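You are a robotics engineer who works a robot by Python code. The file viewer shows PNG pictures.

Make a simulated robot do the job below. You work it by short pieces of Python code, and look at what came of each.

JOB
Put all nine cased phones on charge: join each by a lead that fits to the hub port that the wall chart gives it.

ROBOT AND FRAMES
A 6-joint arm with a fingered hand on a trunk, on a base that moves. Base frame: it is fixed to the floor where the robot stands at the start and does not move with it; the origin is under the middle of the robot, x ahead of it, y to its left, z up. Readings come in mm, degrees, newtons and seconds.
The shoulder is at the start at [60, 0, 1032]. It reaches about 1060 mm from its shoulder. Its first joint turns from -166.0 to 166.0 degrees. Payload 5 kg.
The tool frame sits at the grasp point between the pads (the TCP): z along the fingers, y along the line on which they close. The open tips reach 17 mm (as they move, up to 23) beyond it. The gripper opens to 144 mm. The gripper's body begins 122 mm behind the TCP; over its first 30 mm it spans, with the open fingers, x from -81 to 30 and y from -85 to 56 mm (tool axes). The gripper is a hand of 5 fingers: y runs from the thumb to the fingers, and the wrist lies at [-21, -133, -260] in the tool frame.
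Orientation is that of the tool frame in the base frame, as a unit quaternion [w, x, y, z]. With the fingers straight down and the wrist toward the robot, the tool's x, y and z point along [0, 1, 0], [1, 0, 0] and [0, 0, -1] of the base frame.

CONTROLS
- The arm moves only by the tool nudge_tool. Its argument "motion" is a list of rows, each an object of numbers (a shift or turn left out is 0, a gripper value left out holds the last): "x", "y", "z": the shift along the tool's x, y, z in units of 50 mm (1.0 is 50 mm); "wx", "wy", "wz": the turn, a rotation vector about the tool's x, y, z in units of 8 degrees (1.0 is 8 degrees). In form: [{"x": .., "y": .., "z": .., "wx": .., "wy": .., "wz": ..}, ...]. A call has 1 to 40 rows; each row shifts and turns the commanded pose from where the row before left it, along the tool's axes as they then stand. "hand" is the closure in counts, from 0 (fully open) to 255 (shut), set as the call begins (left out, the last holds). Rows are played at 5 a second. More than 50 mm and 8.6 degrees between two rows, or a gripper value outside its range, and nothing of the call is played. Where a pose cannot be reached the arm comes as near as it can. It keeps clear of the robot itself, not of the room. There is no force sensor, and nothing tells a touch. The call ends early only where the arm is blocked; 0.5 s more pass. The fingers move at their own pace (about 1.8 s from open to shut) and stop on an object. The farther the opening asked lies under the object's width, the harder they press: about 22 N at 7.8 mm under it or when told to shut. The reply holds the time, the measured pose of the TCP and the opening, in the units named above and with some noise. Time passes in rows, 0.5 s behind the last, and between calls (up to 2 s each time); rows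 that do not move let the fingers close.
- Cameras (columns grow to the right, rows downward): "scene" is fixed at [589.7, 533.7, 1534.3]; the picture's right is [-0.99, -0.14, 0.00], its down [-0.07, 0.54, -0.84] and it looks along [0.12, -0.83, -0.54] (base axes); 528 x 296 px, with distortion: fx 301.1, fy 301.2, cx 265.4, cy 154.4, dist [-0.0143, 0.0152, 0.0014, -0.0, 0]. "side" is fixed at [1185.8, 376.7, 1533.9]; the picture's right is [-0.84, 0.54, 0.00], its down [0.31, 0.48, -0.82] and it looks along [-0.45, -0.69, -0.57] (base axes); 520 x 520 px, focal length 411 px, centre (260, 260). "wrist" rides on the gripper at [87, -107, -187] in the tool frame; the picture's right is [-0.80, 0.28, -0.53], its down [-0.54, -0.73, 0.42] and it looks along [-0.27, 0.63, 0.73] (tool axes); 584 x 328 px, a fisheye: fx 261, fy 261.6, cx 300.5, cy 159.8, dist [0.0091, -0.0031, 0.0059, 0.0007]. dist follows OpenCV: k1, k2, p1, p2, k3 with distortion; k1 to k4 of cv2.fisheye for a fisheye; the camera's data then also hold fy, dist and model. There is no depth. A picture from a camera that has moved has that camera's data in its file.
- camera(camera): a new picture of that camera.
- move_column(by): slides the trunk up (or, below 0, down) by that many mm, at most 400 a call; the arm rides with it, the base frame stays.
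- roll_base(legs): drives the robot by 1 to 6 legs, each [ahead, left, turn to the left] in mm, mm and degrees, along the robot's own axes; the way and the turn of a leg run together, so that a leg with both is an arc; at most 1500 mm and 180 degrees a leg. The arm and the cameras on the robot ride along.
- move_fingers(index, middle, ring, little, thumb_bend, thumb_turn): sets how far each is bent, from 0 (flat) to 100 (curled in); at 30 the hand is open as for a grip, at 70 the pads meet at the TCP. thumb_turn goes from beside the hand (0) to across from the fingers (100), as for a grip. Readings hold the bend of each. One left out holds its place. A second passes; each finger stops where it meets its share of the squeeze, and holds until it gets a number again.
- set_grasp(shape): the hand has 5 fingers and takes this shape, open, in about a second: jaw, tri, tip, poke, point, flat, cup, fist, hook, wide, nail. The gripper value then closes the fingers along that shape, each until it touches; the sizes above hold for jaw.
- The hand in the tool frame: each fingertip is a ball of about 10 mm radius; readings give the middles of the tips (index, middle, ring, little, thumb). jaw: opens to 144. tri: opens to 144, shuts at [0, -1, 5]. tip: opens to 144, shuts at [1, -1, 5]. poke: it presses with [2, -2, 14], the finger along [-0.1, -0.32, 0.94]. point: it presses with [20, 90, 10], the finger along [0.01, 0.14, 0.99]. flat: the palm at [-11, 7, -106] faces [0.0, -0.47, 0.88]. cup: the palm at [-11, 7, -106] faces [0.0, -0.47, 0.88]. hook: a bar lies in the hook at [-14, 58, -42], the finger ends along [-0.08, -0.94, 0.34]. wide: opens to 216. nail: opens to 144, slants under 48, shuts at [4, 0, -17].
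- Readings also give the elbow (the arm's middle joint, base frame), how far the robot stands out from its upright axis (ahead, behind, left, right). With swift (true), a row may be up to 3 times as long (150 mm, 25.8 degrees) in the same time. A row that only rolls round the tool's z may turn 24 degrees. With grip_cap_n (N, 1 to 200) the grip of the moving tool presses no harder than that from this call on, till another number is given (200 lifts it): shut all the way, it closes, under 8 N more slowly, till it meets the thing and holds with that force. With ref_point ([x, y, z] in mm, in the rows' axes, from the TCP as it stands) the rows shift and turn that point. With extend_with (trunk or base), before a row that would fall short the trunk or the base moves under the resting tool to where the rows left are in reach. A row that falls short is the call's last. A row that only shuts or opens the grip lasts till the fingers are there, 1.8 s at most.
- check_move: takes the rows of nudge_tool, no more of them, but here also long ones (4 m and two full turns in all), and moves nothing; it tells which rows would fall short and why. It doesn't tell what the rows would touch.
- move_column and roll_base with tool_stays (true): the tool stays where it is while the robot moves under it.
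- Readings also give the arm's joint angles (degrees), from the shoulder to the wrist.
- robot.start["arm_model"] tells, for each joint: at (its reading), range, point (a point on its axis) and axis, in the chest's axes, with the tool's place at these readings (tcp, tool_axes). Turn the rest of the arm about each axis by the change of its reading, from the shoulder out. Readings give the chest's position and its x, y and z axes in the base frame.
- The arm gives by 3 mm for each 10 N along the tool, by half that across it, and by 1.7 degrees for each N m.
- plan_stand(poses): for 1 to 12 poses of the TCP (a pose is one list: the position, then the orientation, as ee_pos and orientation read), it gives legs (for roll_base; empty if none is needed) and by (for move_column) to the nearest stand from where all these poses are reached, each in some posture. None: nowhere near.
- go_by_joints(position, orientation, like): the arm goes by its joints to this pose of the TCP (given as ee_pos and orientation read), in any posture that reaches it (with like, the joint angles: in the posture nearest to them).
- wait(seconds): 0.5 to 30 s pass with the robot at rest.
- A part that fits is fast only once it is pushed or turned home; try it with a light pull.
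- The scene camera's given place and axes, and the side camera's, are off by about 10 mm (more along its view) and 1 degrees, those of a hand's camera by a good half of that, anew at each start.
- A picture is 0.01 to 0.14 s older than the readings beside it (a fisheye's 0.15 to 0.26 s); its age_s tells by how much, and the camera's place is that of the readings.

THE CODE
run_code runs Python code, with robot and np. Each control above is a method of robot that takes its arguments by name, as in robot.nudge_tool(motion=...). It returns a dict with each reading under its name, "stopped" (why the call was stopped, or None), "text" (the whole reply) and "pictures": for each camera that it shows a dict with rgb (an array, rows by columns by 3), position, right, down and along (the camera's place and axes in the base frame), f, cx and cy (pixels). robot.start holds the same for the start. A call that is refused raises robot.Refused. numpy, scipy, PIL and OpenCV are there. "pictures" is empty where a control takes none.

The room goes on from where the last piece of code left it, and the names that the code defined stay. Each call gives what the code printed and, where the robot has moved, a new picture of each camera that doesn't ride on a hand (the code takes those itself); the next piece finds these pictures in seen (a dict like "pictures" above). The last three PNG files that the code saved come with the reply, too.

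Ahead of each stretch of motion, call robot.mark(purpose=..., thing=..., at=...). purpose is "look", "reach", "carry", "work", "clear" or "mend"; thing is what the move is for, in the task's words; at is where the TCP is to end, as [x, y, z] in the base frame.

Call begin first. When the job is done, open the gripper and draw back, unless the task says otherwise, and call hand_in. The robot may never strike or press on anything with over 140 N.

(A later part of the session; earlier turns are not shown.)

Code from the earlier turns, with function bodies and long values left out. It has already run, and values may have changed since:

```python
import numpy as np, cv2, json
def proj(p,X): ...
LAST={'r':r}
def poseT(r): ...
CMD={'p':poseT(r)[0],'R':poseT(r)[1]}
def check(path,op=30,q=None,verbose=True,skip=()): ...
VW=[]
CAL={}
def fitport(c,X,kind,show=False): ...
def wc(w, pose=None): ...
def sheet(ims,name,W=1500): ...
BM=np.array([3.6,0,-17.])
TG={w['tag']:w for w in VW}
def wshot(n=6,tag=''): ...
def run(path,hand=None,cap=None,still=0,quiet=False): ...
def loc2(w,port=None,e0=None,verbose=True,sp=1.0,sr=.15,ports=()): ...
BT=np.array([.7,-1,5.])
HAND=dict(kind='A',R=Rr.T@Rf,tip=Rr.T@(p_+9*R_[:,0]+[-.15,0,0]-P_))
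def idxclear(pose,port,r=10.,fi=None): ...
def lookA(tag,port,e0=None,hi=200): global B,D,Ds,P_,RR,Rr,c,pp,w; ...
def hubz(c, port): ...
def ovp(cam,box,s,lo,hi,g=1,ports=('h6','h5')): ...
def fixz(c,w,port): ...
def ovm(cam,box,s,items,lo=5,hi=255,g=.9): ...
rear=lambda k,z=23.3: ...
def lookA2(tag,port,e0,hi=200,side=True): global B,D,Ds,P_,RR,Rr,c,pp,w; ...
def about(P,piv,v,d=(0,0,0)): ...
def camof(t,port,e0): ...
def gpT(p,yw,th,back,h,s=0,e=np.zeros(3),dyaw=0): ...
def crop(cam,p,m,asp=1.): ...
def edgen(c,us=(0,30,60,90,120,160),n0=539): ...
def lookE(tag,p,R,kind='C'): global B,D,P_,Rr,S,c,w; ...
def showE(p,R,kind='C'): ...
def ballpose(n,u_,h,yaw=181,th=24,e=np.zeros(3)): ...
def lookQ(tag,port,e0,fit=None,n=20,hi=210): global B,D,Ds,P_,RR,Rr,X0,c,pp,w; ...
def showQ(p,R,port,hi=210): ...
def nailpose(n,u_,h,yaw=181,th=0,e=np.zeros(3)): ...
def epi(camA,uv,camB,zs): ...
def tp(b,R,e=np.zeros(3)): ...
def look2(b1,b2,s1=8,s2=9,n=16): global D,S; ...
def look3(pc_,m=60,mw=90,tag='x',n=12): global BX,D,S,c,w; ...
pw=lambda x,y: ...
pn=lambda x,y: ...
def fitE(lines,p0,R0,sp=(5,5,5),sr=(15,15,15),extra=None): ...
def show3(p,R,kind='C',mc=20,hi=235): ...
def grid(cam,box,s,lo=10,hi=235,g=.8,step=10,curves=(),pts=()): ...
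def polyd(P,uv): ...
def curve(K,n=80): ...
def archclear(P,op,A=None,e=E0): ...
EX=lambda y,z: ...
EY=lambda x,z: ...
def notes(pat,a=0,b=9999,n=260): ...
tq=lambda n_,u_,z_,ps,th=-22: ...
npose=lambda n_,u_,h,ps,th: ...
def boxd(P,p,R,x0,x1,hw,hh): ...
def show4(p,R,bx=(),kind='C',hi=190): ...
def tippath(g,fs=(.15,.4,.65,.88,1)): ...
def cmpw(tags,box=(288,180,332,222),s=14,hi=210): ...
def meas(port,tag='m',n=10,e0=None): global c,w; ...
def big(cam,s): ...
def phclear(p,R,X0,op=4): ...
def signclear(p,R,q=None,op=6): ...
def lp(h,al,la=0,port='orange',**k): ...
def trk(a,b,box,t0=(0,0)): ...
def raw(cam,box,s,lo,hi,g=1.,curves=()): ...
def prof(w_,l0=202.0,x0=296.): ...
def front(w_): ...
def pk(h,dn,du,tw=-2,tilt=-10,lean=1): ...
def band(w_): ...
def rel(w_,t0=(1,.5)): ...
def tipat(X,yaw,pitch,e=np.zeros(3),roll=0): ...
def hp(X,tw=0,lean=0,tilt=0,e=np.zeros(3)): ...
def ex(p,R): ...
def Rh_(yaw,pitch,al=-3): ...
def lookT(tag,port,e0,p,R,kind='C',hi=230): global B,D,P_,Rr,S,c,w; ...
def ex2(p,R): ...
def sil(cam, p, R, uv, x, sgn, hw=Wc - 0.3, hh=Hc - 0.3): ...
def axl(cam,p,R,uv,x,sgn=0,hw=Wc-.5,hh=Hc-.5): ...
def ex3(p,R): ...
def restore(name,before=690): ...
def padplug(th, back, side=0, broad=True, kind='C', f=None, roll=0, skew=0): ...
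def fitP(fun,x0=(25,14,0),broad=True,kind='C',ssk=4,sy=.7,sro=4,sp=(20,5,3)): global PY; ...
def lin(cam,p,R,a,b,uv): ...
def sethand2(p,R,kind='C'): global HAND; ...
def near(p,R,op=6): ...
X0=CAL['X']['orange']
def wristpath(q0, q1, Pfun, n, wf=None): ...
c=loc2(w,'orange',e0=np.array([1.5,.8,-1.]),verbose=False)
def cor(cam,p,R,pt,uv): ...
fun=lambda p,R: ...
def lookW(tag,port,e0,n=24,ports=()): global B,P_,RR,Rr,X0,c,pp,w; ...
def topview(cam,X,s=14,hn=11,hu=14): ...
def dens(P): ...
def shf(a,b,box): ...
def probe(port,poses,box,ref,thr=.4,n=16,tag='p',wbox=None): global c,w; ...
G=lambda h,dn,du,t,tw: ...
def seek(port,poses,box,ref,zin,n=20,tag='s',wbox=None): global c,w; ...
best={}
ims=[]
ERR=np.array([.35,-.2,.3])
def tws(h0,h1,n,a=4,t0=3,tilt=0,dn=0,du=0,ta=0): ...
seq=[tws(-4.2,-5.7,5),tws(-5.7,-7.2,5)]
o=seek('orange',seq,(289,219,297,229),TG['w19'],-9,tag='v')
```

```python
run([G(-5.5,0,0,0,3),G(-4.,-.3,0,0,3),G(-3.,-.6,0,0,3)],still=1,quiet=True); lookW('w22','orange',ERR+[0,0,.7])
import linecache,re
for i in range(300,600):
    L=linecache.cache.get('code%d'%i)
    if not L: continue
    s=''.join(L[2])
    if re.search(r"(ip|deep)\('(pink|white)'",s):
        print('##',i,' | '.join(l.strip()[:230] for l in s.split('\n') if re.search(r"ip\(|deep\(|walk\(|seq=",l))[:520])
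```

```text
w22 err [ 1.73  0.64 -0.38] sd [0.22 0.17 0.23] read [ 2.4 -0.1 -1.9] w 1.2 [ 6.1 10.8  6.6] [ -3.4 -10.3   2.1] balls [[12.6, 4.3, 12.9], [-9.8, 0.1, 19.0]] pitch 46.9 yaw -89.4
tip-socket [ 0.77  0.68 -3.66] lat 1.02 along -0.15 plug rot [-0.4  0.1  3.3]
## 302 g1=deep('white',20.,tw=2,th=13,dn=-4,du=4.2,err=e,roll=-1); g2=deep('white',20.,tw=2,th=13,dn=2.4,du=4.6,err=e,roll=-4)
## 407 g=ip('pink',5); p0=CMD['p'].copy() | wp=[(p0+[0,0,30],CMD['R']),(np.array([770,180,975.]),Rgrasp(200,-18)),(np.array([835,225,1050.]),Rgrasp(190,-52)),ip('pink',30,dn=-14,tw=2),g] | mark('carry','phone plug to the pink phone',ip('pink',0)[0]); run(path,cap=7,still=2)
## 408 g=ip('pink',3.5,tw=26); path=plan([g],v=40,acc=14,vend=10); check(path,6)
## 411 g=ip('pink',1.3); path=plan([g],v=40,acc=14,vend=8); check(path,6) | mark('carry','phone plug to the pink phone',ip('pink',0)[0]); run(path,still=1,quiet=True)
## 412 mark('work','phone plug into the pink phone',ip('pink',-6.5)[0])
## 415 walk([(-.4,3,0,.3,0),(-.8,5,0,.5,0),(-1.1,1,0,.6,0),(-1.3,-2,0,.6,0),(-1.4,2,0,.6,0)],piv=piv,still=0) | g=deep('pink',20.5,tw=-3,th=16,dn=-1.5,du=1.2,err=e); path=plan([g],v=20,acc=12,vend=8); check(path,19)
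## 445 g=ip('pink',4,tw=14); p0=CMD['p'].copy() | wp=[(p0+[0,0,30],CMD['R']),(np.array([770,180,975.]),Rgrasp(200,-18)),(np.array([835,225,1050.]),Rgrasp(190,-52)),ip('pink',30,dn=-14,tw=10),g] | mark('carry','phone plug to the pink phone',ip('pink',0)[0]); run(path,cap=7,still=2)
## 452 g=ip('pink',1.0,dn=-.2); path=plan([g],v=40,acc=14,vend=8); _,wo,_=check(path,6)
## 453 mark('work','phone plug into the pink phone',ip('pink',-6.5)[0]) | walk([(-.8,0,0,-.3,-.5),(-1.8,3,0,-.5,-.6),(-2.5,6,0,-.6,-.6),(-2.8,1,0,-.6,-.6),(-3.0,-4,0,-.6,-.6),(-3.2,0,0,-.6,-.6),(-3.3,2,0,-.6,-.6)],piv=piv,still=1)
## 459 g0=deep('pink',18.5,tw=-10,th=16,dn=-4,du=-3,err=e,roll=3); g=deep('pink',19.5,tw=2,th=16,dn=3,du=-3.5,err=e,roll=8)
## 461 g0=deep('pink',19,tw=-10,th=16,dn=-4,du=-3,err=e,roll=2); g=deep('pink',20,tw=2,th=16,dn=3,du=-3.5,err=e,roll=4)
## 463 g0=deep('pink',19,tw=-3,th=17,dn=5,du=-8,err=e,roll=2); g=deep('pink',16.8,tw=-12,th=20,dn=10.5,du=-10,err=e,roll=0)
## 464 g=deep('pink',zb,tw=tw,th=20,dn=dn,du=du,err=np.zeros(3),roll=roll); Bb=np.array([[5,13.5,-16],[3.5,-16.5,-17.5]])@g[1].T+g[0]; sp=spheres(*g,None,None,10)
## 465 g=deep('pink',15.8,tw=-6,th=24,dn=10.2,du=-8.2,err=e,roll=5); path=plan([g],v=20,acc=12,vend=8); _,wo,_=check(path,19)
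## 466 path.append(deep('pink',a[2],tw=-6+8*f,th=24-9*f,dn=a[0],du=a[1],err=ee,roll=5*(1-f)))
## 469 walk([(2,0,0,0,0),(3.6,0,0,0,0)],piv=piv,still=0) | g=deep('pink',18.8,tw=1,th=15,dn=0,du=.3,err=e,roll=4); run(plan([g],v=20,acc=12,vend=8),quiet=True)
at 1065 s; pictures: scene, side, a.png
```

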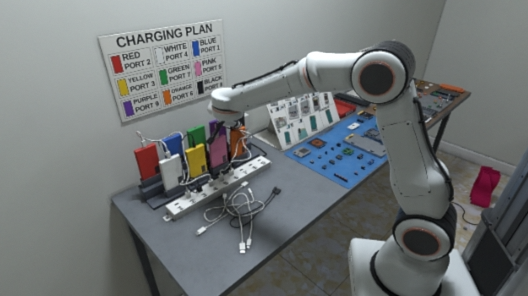

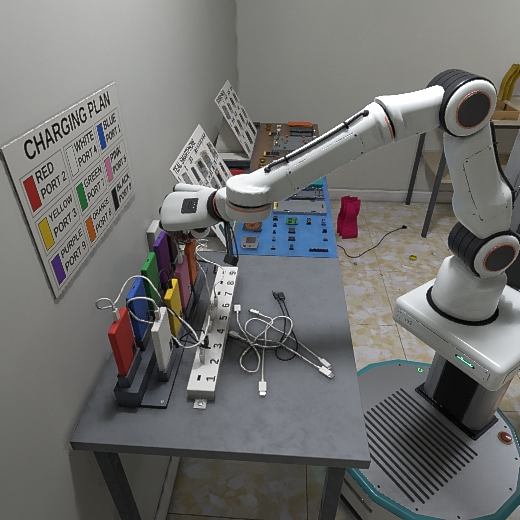

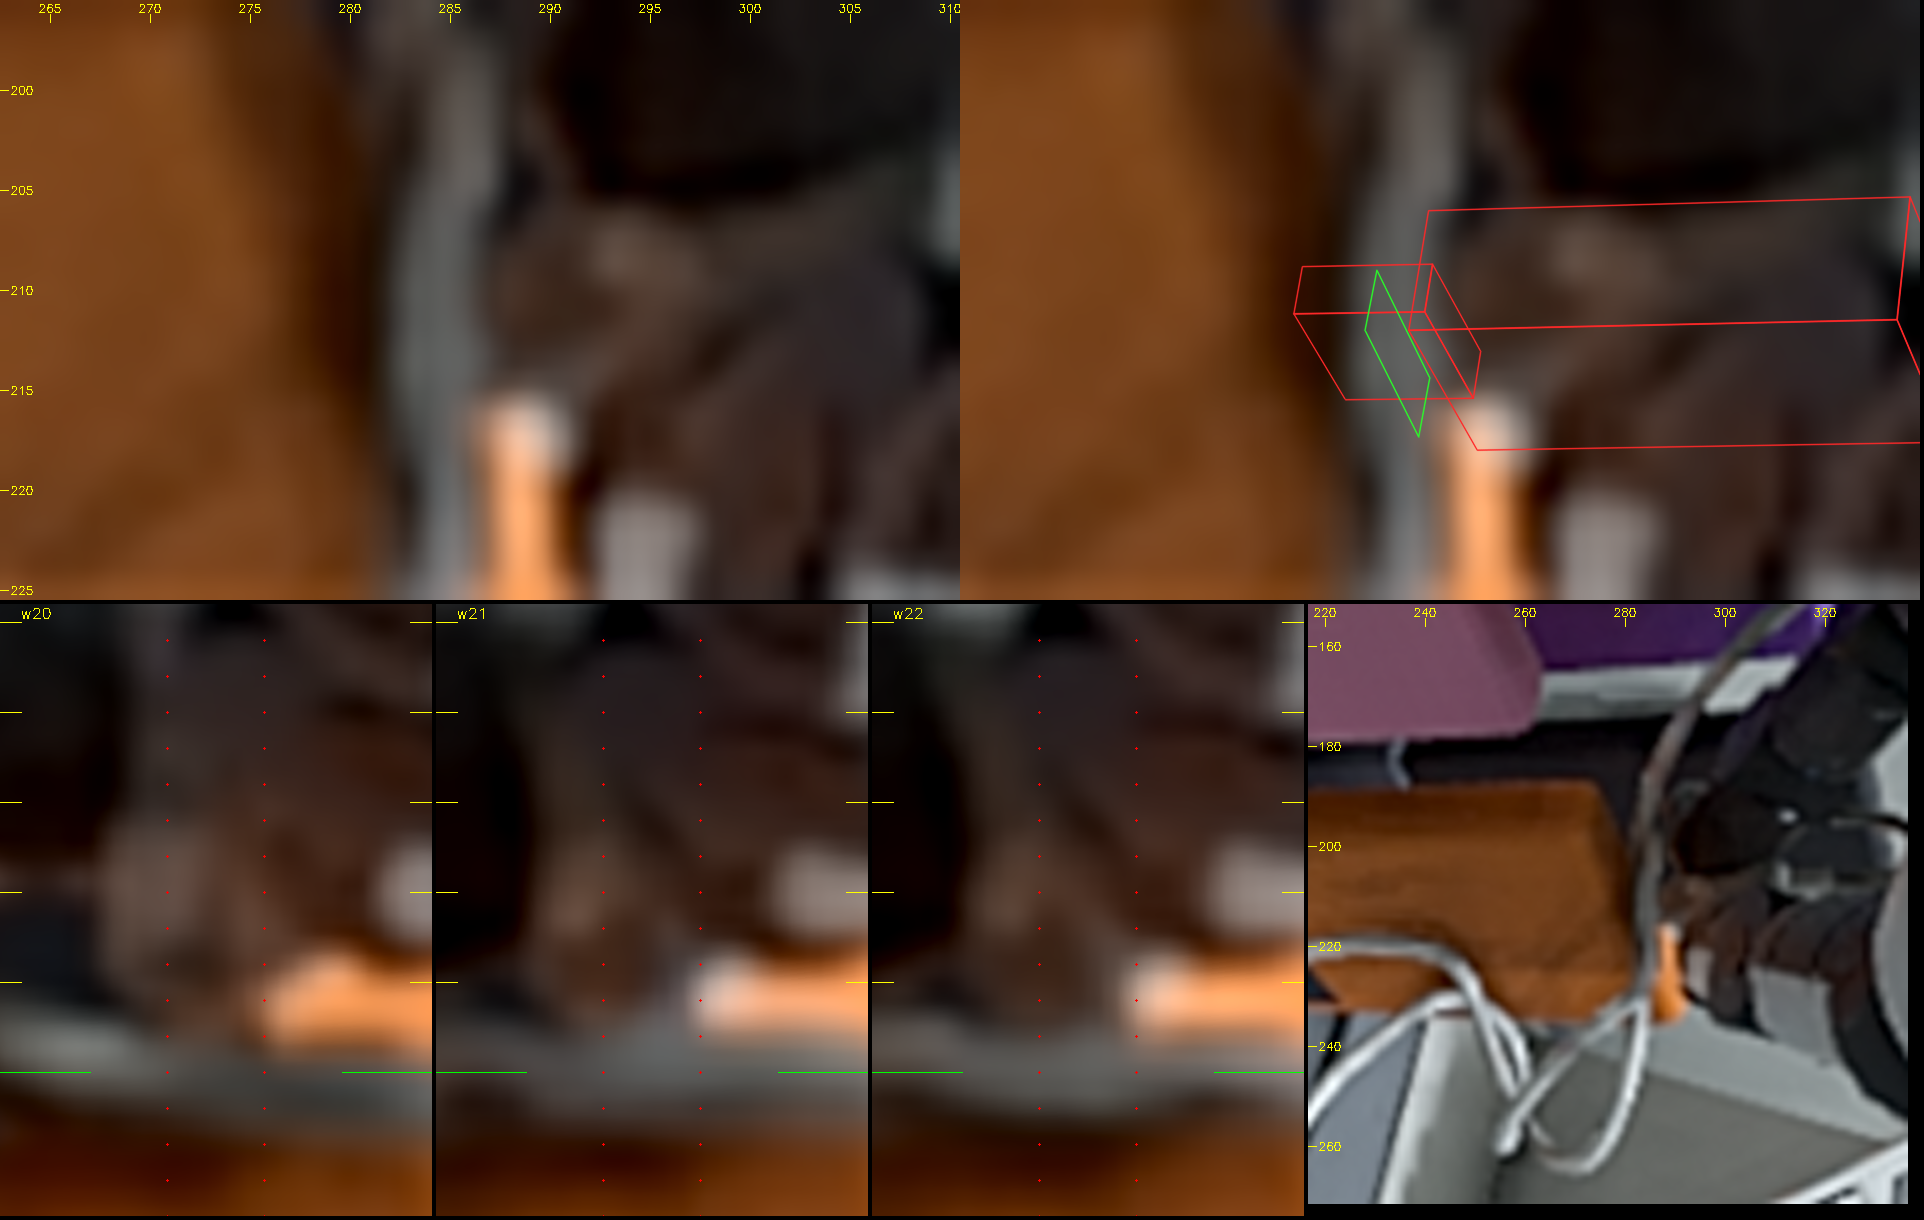

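```python
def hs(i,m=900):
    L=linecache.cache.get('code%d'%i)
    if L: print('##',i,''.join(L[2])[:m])
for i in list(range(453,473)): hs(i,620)
print(BM,BT)
```

```text
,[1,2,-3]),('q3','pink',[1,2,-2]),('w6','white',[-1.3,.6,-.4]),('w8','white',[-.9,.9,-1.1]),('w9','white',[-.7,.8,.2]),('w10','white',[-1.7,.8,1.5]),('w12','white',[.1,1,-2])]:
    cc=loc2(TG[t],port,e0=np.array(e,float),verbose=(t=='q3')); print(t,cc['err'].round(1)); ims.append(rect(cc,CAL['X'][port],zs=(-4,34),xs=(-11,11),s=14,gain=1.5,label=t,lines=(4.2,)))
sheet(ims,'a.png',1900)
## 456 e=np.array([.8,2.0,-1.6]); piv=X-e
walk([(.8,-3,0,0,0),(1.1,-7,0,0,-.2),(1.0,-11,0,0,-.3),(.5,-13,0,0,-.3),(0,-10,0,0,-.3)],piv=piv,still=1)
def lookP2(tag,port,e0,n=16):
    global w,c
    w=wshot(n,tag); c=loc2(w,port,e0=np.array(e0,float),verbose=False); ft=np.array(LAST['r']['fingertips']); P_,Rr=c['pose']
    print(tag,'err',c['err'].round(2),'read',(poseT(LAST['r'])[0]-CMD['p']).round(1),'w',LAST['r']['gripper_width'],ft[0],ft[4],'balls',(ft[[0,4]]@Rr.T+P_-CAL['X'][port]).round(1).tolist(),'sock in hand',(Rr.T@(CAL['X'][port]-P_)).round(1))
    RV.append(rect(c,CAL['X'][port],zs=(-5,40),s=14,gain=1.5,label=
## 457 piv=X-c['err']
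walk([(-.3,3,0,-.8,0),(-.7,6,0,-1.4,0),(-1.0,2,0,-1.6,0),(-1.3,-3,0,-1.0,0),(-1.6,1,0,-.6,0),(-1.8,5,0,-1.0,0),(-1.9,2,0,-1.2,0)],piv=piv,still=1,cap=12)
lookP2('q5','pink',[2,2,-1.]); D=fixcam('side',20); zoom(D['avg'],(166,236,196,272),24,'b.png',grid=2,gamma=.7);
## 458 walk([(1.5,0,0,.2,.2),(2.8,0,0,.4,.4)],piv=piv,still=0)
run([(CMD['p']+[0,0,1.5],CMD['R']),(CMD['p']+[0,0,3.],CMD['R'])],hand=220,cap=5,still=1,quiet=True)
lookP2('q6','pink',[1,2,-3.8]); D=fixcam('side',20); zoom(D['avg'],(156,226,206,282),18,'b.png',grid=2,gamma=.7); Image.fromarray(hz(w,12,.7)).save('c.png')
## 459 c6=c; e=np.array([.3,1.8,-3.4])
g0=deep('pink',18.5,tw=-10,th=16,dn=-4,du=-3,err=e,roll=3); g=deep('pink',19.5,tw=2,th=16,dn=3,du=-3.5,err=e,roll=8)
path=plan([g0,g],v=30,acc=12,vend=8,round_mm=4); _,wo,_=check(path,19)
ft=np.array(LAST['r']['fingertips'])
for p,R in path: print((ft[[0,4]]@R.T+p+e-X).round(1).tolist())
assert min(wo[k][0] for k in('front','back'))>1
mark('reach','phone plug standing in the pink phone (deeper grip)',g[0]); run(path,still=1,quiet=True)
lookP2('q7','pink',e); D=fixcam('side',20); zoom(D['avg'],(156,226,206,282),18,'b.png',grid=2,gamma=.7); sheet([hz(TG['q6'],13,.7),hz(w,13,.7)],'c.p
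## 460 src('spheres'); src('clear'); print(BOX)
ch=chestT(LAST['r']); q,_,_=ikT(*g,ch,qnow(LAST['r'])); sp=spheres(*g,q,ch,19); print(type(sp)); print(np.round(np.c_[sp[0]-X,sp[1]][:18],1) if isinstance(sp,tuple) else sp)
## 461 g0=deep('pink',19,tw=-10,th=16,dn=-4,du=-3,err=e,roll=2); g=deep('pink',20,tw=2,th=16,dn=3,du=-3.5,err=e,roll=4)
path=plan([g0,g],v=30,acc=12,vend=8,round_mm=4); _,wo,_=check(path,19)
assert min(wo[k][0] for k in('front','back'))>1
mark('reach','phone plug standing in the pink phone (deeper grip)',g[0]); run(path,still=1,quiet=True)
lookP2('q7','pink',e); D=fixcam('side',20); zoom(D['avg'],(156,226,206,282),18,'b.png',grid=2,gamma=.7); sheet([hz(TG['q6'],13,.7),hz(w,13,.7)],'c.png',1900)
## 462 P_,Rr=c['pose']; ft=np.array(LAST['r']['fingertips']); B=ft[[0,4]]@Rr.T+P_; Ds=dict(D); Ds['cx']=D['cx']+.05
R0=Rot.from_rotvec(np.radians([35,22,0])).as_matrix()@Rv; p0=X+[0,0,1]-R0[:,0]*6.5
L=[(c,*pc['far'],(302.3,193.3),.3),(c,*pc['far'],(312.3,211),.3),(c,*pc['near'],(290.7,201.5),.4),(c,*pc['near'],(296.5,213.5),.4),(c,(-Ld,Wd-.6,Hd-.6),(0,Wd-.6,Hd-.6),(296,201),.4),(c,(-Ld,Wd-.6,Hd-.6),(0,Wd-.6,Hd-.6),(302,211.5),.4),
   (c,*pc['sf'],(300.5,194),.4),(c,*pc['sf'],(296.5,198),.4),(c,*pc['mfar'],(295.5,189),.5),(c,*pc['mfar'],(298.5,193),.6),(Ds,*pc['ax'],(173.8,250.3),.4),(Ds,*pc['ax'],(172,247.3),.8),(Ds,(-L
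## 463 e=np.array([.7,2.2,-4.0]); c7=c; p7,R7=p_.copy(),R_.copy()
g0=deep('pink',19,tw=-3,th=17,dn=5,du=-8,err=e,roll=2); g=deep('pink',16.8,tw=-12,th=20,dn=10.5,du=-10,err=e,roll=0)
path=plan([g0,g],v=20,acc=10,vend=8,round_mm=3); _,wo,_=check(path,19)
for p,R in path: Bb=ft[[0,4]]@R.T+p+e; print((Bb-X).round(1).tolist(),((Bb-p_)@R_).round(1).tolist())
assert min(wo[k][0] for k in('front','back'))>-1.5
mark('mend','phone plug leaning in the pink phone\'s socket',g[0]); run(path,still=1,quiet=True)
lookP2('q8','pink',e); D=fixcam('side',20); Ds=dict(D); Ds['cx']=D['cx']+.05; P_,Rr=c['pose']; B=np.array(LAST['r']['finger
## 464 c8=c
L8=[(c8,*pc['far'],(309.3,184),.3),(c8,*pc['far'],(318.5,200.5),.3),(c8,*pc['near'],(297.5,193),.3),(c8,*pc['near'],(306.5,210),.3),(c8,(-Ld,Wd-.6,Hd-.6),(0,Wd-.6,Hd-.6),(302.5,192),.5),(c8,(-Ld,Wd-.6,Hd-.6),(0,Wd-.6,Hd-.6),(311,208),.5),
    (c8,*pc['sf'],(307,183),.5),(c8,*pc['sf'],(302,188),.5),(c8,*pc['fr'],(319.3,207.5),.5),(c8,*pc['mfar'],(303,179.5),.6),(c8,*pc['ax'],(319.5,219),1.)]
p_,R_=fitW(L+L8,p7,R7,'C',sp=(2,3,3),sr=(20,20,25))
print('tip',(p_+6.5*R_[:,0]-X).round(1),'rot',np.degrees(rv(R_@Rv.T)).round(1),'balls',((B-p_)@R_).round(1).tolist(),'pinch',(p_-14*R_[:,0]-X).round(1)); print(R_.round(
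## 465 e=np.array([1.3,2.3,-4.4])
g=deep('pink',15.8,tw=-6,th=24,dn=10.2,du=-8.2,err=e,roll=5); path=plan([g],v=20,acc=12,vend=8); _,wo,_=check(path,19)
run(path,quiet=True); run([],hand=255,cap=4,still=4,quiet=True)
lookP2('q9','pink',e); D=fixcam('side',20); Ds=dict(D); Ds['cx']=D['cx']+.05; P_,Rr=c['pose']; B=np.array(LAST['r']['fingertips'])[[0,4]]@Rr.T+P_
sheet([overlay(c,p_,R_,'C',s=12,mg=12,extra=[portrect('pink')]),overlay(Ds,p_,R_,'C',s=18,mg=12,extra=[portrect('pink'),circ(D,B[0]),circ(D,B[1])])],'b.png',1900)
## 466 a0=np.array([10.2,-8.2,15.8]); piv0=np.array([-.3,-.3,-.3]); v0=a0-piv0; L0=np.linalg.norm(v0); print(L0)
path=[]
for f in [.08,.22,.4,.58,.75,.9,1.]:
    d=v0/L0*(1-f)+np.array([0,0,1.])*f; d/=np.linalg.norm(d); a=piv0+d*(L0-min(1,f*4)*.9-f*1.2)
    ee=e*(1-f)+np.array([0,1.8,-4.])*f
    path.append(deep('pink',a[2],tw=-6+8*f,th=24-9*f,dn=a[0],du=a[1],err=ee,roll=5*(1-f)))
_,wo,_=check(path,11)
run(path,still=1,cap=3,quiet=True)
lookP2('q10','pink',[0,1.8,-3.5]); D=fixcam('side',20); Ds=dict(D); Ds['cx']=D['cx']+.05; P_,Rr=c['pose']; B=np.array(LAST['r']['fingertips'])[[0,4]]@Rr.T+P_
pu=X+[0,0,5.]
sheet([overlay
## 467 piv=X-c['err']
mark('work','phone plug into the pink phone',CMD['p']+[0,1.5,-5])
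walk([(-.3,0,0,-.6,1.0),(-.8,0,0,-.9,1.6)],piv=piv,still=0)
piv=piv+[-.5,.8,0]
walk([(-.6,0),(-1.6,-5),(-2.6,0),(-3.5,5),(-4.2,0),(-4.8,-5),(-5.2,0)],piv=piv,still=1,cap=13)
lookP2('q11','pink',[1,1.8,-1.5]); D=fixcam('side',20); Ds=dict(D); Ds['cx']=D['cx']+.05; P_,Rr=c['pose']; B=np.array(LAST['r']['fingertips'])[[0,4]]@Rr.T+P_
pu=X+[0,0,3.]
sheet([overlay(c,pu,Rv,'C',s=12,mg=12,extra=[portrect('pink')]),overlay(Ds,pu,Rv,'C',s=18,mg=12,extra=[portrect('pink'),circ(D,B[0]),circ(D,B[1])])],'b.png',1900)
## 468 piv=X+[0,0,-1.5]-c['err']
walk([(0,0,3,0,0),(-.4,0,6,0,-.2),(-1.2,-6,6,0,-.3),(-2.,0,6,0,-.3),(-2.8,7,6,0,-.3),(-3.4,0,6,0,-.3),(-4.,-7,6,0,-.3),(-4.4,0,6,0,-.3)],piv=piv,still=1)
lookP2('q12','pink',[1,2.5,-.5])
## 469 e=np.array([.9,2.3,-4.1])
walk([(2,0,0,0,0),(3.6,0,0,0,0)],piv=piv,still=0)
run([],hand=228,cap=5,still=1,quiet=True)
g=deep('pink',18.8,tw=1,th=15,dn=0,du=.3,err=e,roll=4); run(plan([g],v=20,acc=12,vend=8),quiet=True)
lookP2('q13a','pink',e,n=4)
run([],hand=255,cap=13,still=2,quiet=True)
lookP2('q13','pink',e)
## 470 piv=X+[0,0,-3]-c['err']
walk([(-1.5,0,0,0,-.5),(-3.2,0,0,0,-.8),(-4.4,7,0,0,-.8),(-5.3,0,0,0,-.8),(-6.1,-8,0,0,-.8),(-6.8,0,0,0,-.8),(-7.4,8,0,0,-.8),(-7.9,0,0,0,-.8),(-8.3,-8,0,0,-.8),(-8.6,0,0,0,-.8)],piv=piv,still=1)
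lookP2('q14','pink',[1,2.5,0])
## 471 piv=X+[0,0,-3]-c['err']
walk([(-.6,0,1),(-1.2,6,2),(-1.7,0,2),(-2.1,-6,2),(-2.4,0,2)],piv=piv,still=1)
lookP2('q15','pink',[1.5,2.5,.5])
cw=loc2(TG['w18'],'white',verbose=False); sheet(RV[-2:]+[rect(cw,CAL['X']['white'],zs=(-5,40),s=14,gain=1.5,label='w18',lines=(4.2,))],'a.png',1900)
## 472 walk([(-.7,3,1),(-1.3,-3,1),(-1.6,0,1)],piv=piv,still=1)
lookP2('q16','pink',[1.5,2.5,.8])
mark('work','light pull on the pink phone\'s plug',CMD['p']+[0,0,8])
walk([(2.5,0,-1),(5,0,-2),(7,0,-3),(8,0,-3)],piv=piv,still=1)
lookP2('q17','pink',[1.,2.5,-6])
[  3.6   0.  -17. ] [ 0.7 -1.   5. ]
at 1065 s; pictures: none, as the robot has not moved
```

```python
def tipsT(n=1):
    P,R=c['pose']; f=np.array(LAST['r']['fingertips']); return (f[[0,4]]@R.T+P-X0).round(1).tolist()
run([G(-3.2,-.9,-.2,0,3),G(-3.4,-1.4,-.4,0,2),G(-3.6,-1.7,-.6,0,1)],cap=12,still=2,quiet=True); lookW('w23','orange',ERR+[1,.5,0])
sheet([grid(wc(TG[t]),(276,192,330,236),12,10,130,.8,step=5) for t in ['w20','w22','w23']],'b.png',1960)
```

```text
w23 err [0.75 0.88 0.94] sd [0.22 0.17 0.24] read [ 0.1  0.8 -0.1] w 0.1 [ 2.3 11.1  7.2] [ -3.  -12.5   4. ] balls [[10.5, 0.4, 15.8], [-13.8, -0.9, 17.7]] pitch 46.9 yaw -91.3
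tip-socket [-1.3   0.33 -2.94] lat -0.94 along -0.96 plug rot [-0.4  0.1  1.4]
at 1066 s; pictures: scene, side, a.png, b.png
```

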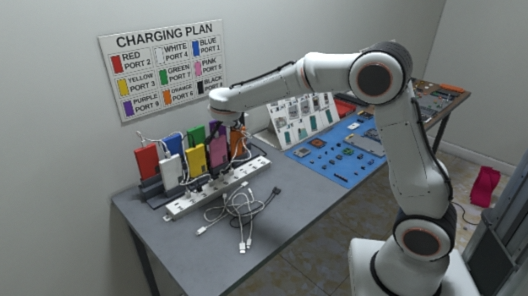

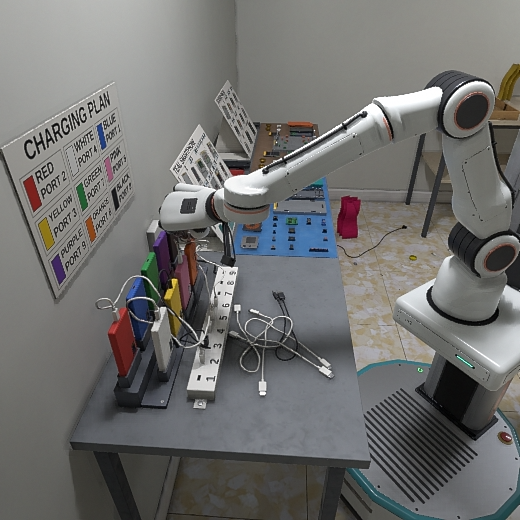

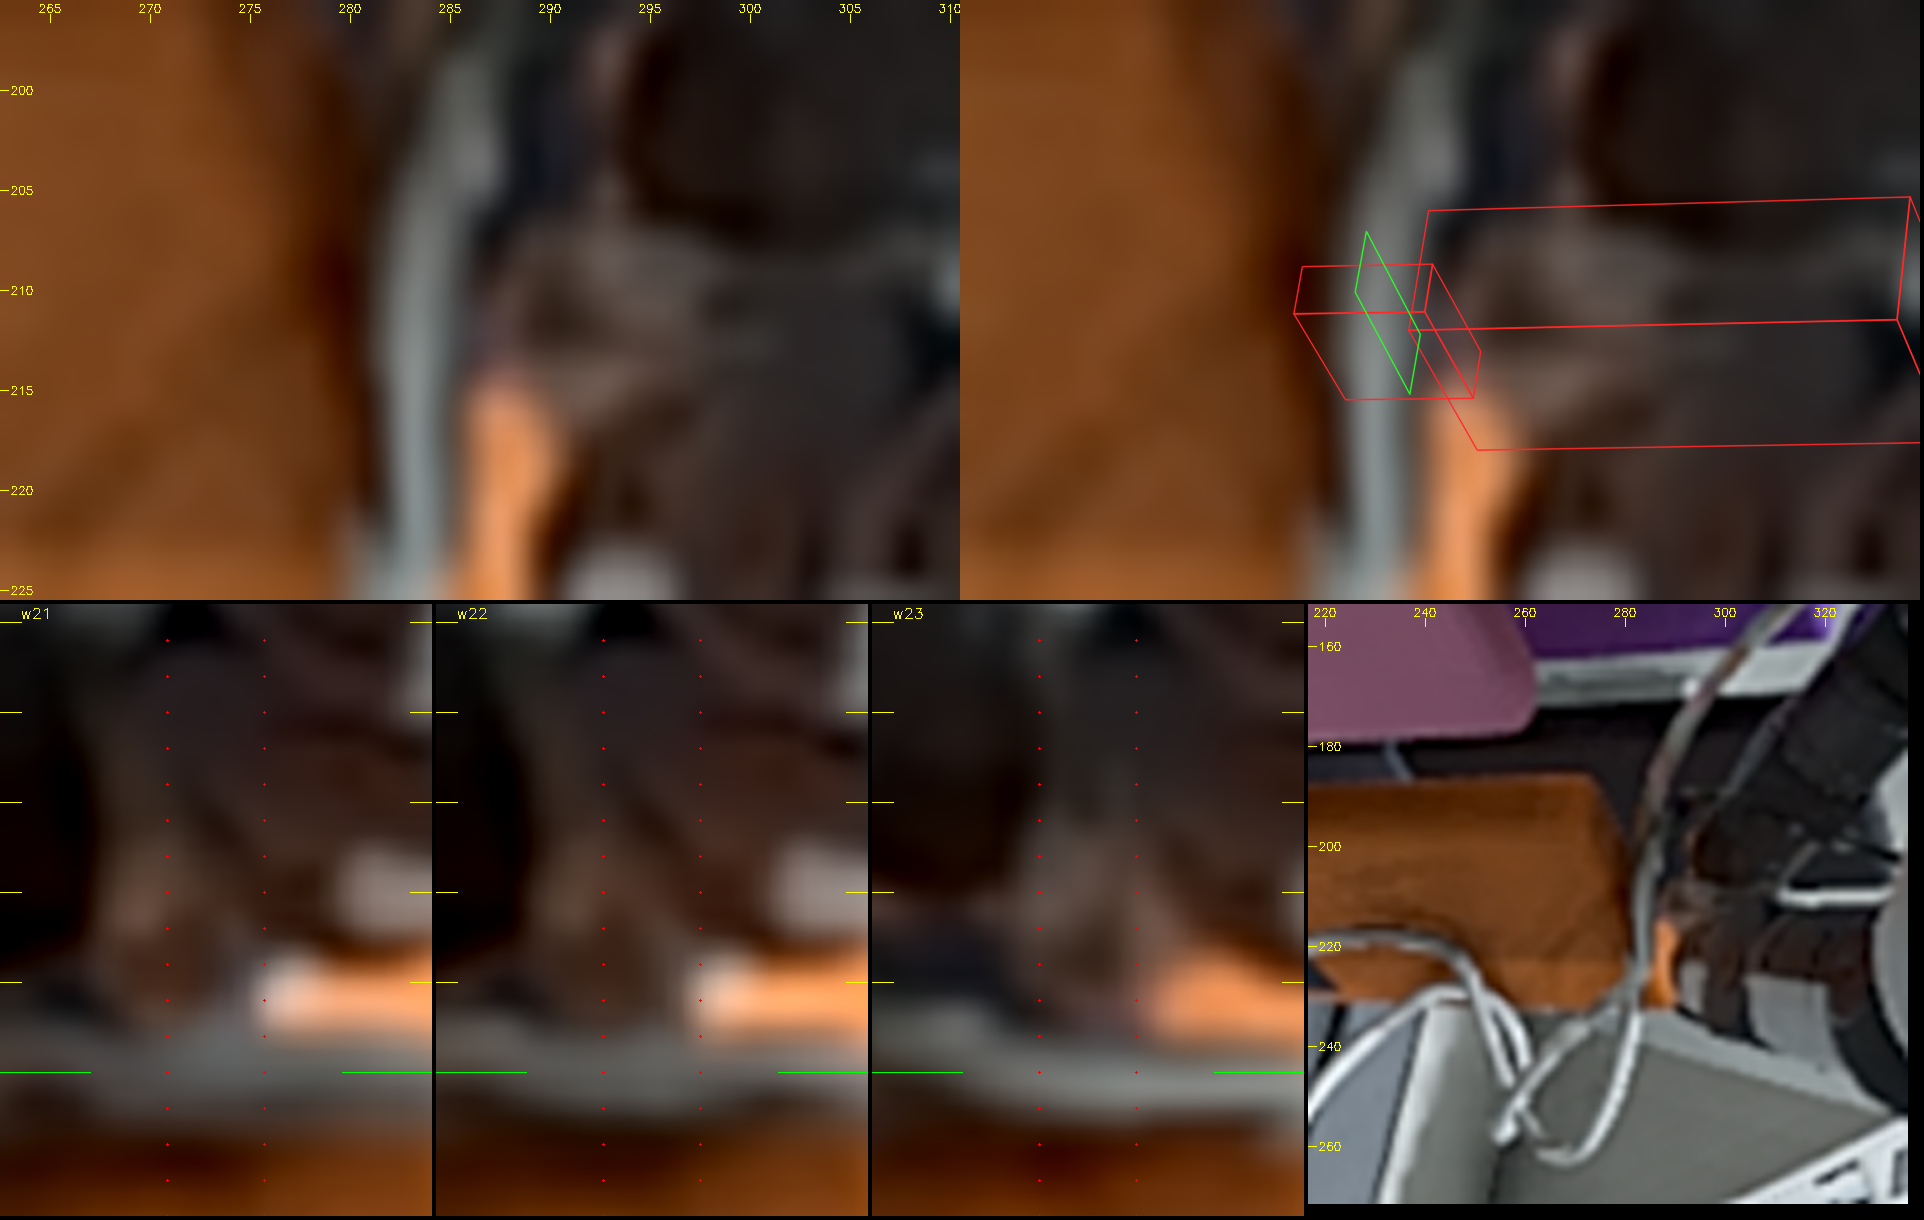

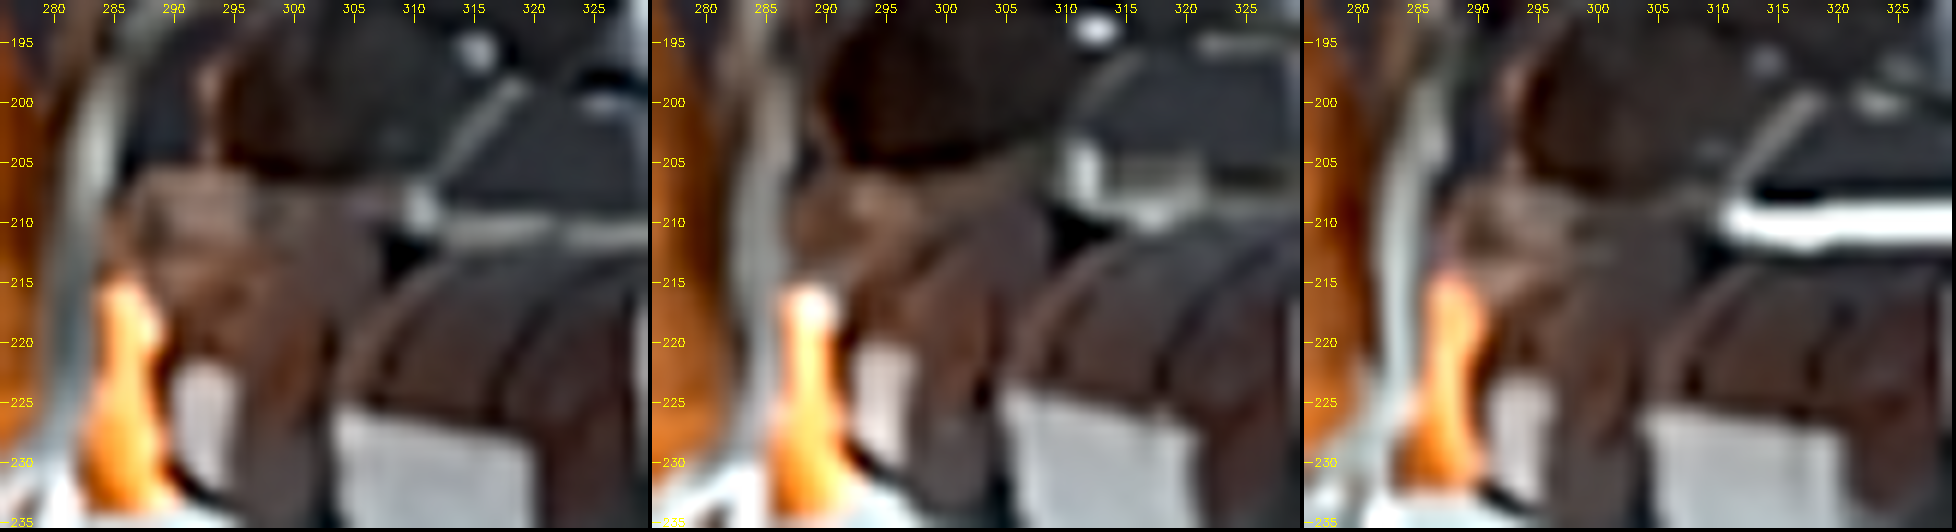

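```python
def rock(h0,h1,n=6,dn=0,du=0,t0=2,ta=5,wa=4,tl=0):
    pat=[(1,0),(0,1),(-1,0),(0,-1)]
    return [G(h0+(h1-h0)*(i+1)/n,dn,du,tl+(ta*pat[i%4][0] if i<n-1 else 0),t0+(wa*pat[i%4][1] if i<n-1 else 0)) for i in range(n)]
run([G(-4.2,-1.2,-.6,0,1.5),G(-5.,-.7,-.6,0,2)],cap=15,quiet=True); tg=[]
for i,(h0,h1) in enumerate([(-5,-7),(-7,-8.6),(-8.6,-10)]):
    run(rock(h0,h1,6,-.6,-.6),quiet=True); tg.append('x%d'%i); w=wshot(20,tg[-1]); c=loc2(w,'orange',e0=ERR+[0,0,2.5],verbose=False); f=np.array(LAST['r']['fingertips']); P_,Rr=c['pose']
    print(i,'err',c['err'].round(2),'tip',(P_+Rr@HAND['tip']-X0).round(2),f[0],f[4],tipsT(),'read',(poseT(LAST['r'])[0]-CMD['p']).round(1))
    if f[0][0]>5.2 or f[4][0]<-6 or min(b[2] for b in tipsT())<11.5: break
lookW('w24','orange',ERR+[0,0,3])
sheet([grid(wc(TG[t]),(276,192,330,236),12,10,130,.8,step=5) for t in tg],'b.png',1960)
```

```text
0 err [-0.06  1.31  4.6 ] tip [-0.98  0.98 -2.71] [ 2.3 11.1  7.2] [ -4.6 -10.8   4.1] [[10.8, 1.0, 16.0], [-11.9, -1.9, 19.2]] read [-0.   1.9  1.7]
1 err [1.22 1.05 4.11] tip [ 0.28  0.6  -4.78] [ 2.3 11.1  7.2] [ -4.6 -10.8   4.1] [[12.1, 0.7, 14.0], [-10.7, -2.2, 17.1]] read [0.3 1.5 2.7]
2 err [0.88 1.46 4.05] tip [-0.05  0.95 -6.23] [ 2.3 11.1  7.2] [ -4.6 -10.8   4.1] [[11.8, 1.2, 12.5], [-11.0, -1.8, 15.7]] read [0.9 1.4 1.9]
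w24 err [0.97 1.43 4.03] sd [0.21 0.16 0.24] read [0.9 1.4 1.9] w 0.1 [ 2.3 11.1  7.2] [ -4.6 -10.8   4.1] balls [[11.9, 1.2, 12.5], [-10.9, -1.8, 15.7]] pitch 47.0 yaw -90.1
tip-socket [ 0.04  0.93 -6.26] lat 0.53 along -0.76 plug rot [-0.3  0.   2.6]
at 1072 s; pictures: scene, side, a.png, b.png
```

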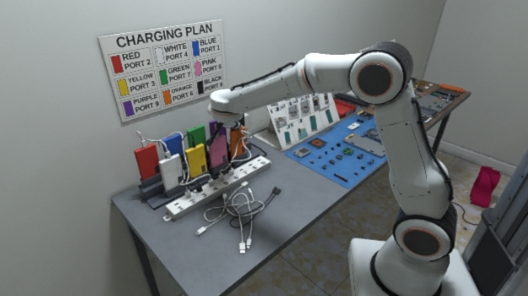

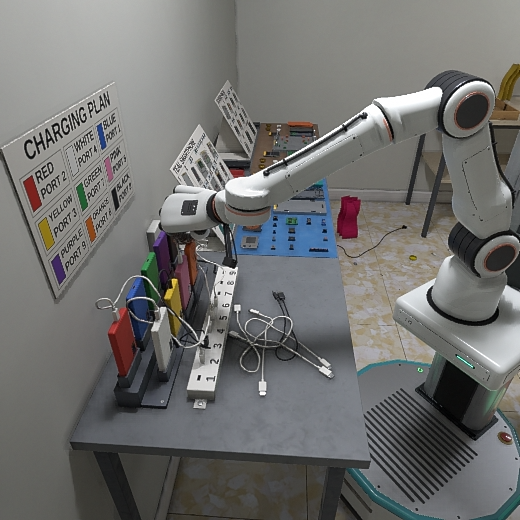

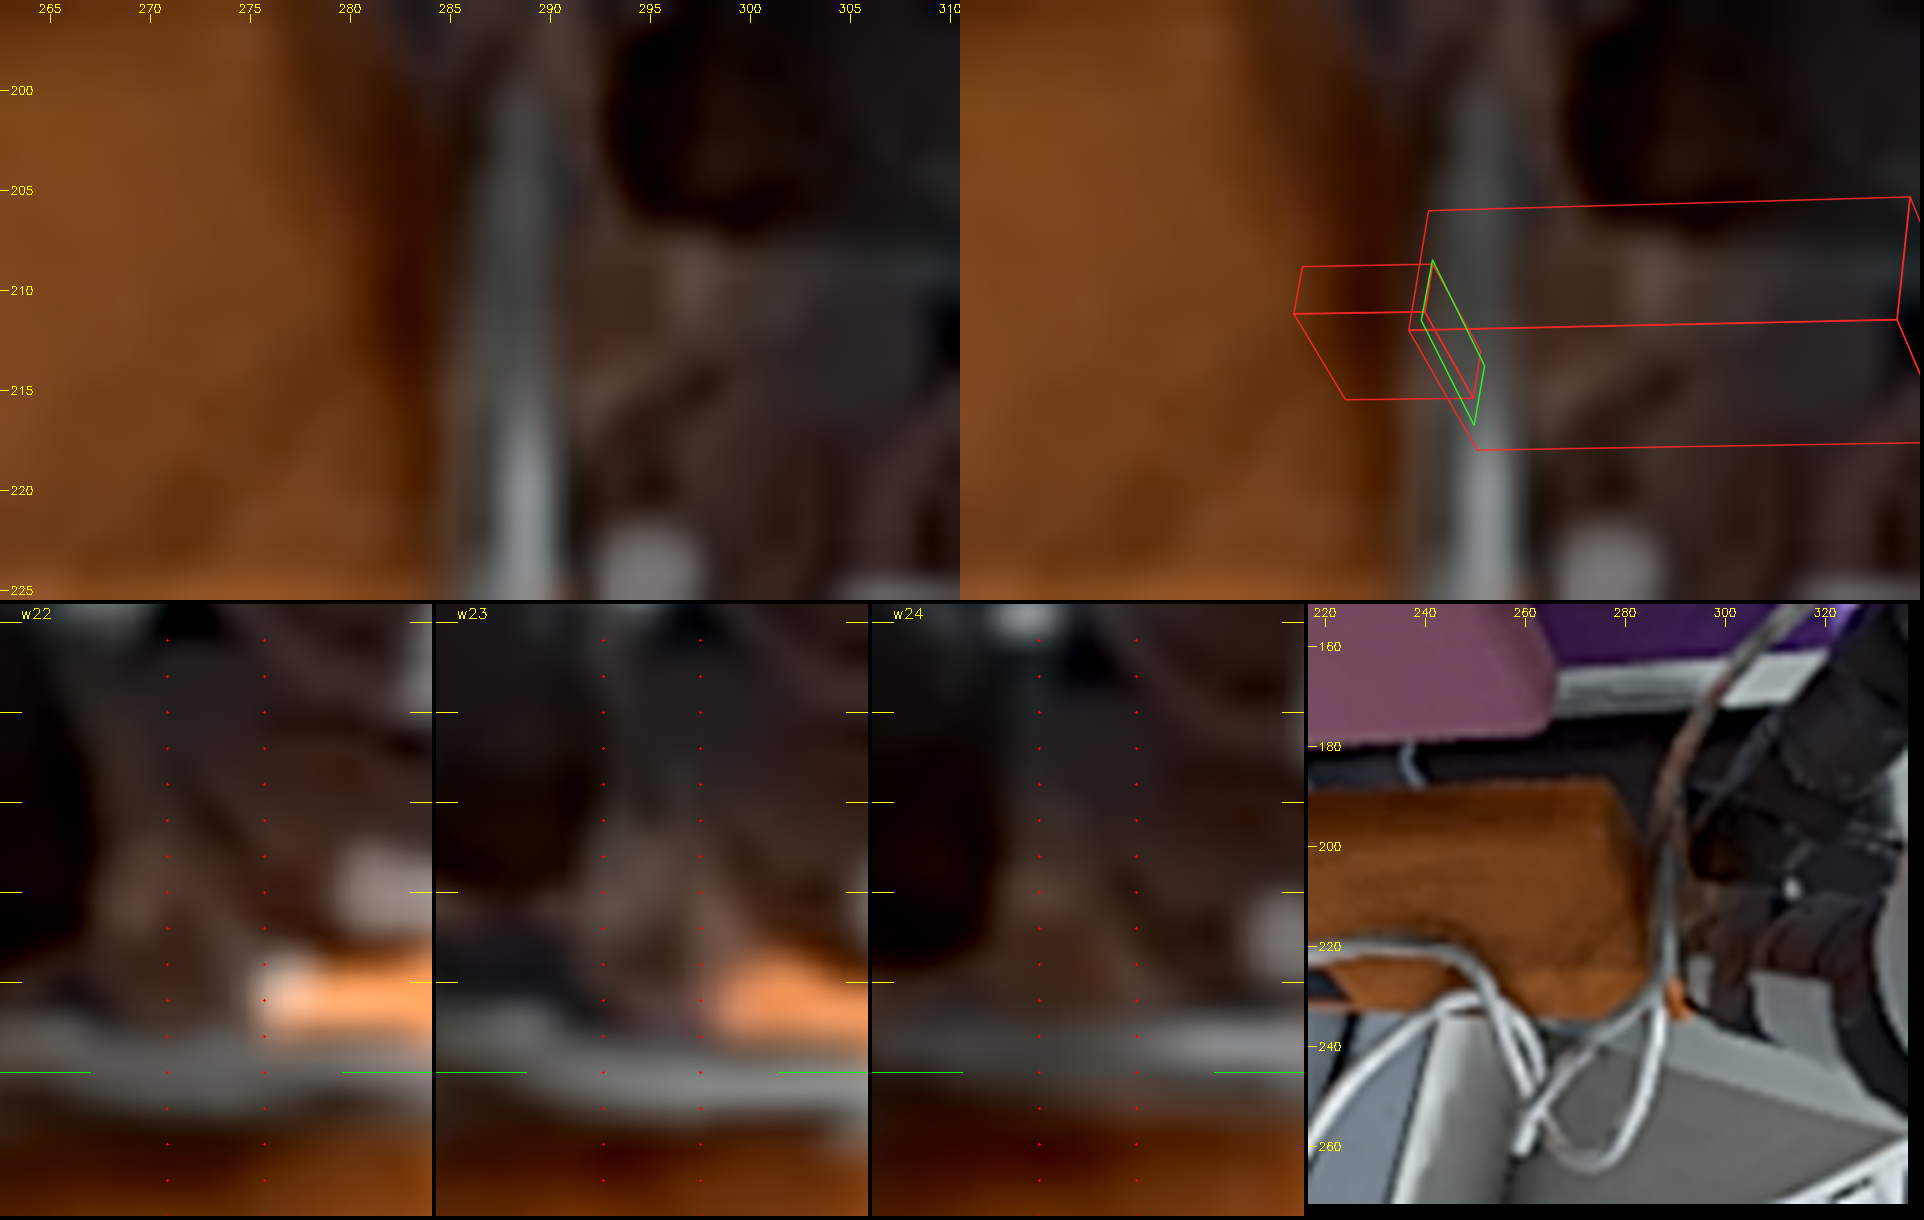

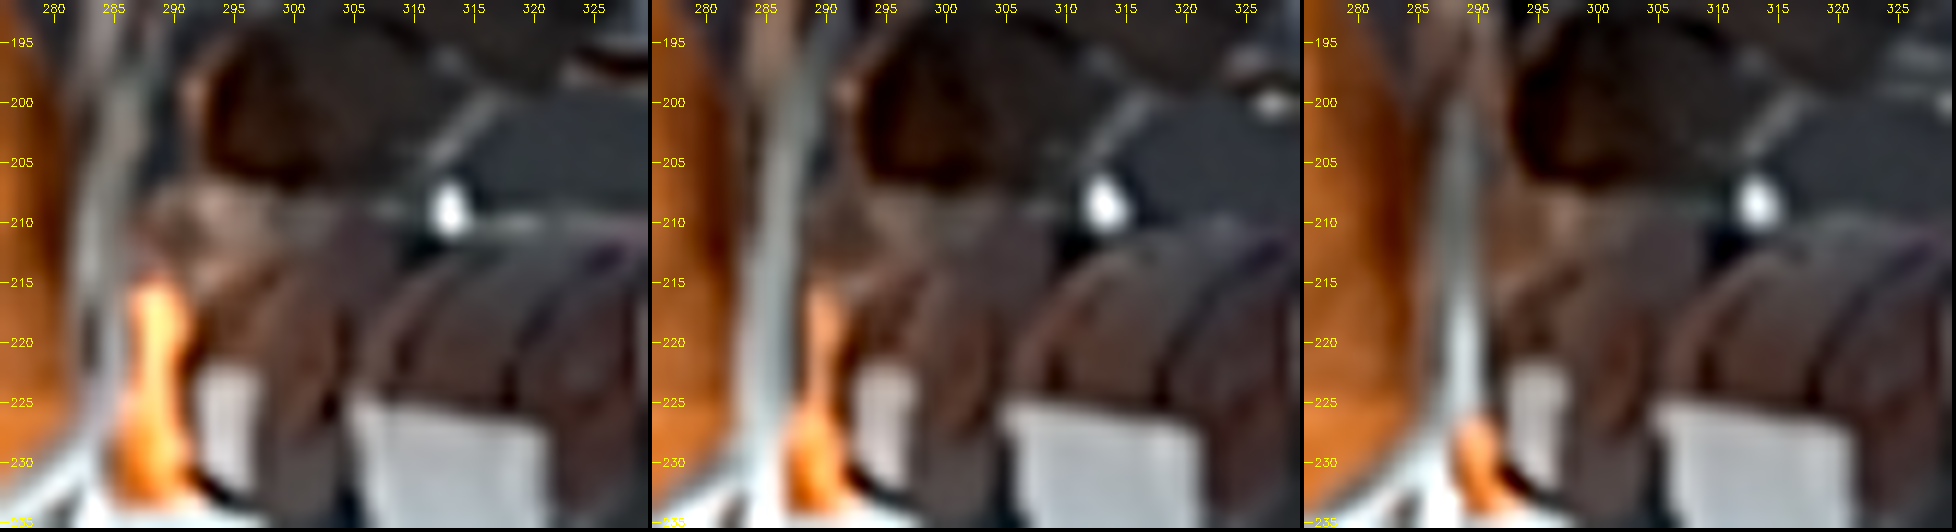

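```python
tg=[]; zs=[-6.25]
for i,(h0,h1) in enumerate([(-10,-11.5),(-11.5,-12.8),(-12.8,-13.8)]):
    run(rock(h0,h1,6,-.6,-.6,ta=4,wa=3),quiet=True); tg.append('y%d'%i); w=wshot(20,tg[-1]); c=loc2(w,'orange',e0=ERR+[0,.8,3.5],verbose=False); f=np.array(LAST['r']['fingertips']); P_,Rr=c['pose']; zs.append((P_+Rr@HAND['tip']-X0)[2])
    print(i,'err',c['err'].round(2),'tip',(P_+Rr@HAND['tip']-X0).round(2),f[0],f[4],tipsT(),'read',(poseT(LAST['r'])[0]-CMD['p']).round(1),shf(TG['x2'],w,(309,203,319,213)).round(2))
    if f[0][0]>5.2 or f[4][0]<-7 or min(b[2] for b in tipsT())<9.6 or c['err'][2]>5.6: break
lookW('w25','orange',ERR+[0,.8,4])
sheet([grid(wc(TG[t]),(276,192,330,236),12,10,130,.8,step=5) for t in tg],'b.png',1960)
```

```text
0 err [1.08 1.37 4.32] tip [ 0.16  0.96 -7.48] [ 2.3 11.1  7.2] [ -3.7 -11.    2.6] [[12.0, 1.1, 11.3], [-11.1, -0.2, 14.9]] read [1.3 0.6 1.9] [ 0.2  -0.21]
1 err [1.   1.88 4.27] tip [ 0.09  1.44 -8.83] [ 2.3 11.1  7.2] [ -3.7 -11.    2.6] [[11.9, 1.5, 9.9], [-11.2, 0.4, 13.6]] read [1.1 1.  2.7] [-0.28 -0.31]
2 err [1.21 1.83 5.19] tip [ 0.35  1.28 -8.89] [ 2.3 11.1  7.2] [ -3.7 -11.    2.6] [[12.1, 1.5, 9.9], [-11.0, 0.3, 13.5]] read [0.6 1.6 2.7] [ 0.1  -0.16]
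w25 err [1.21 1.83 5.19] sd [0.21 0.16 0.24] read [0.6 1.6 2.7] w 0.1 [ 2.3 11.1  7.2] [ -3.7 -11.    2.6] balls [[12.1, 1.5, 9.9], [-11.0, 0.3, 13.5]] pitch 46.8 yaw -90.4
tip-socket [ 0.35  1.28 -8.89] lat 0.97 along -0.9 plug rot [-0.4 -0.2  2.3]
at 1077 s; pictures: scene, side, a.png, b.png
```

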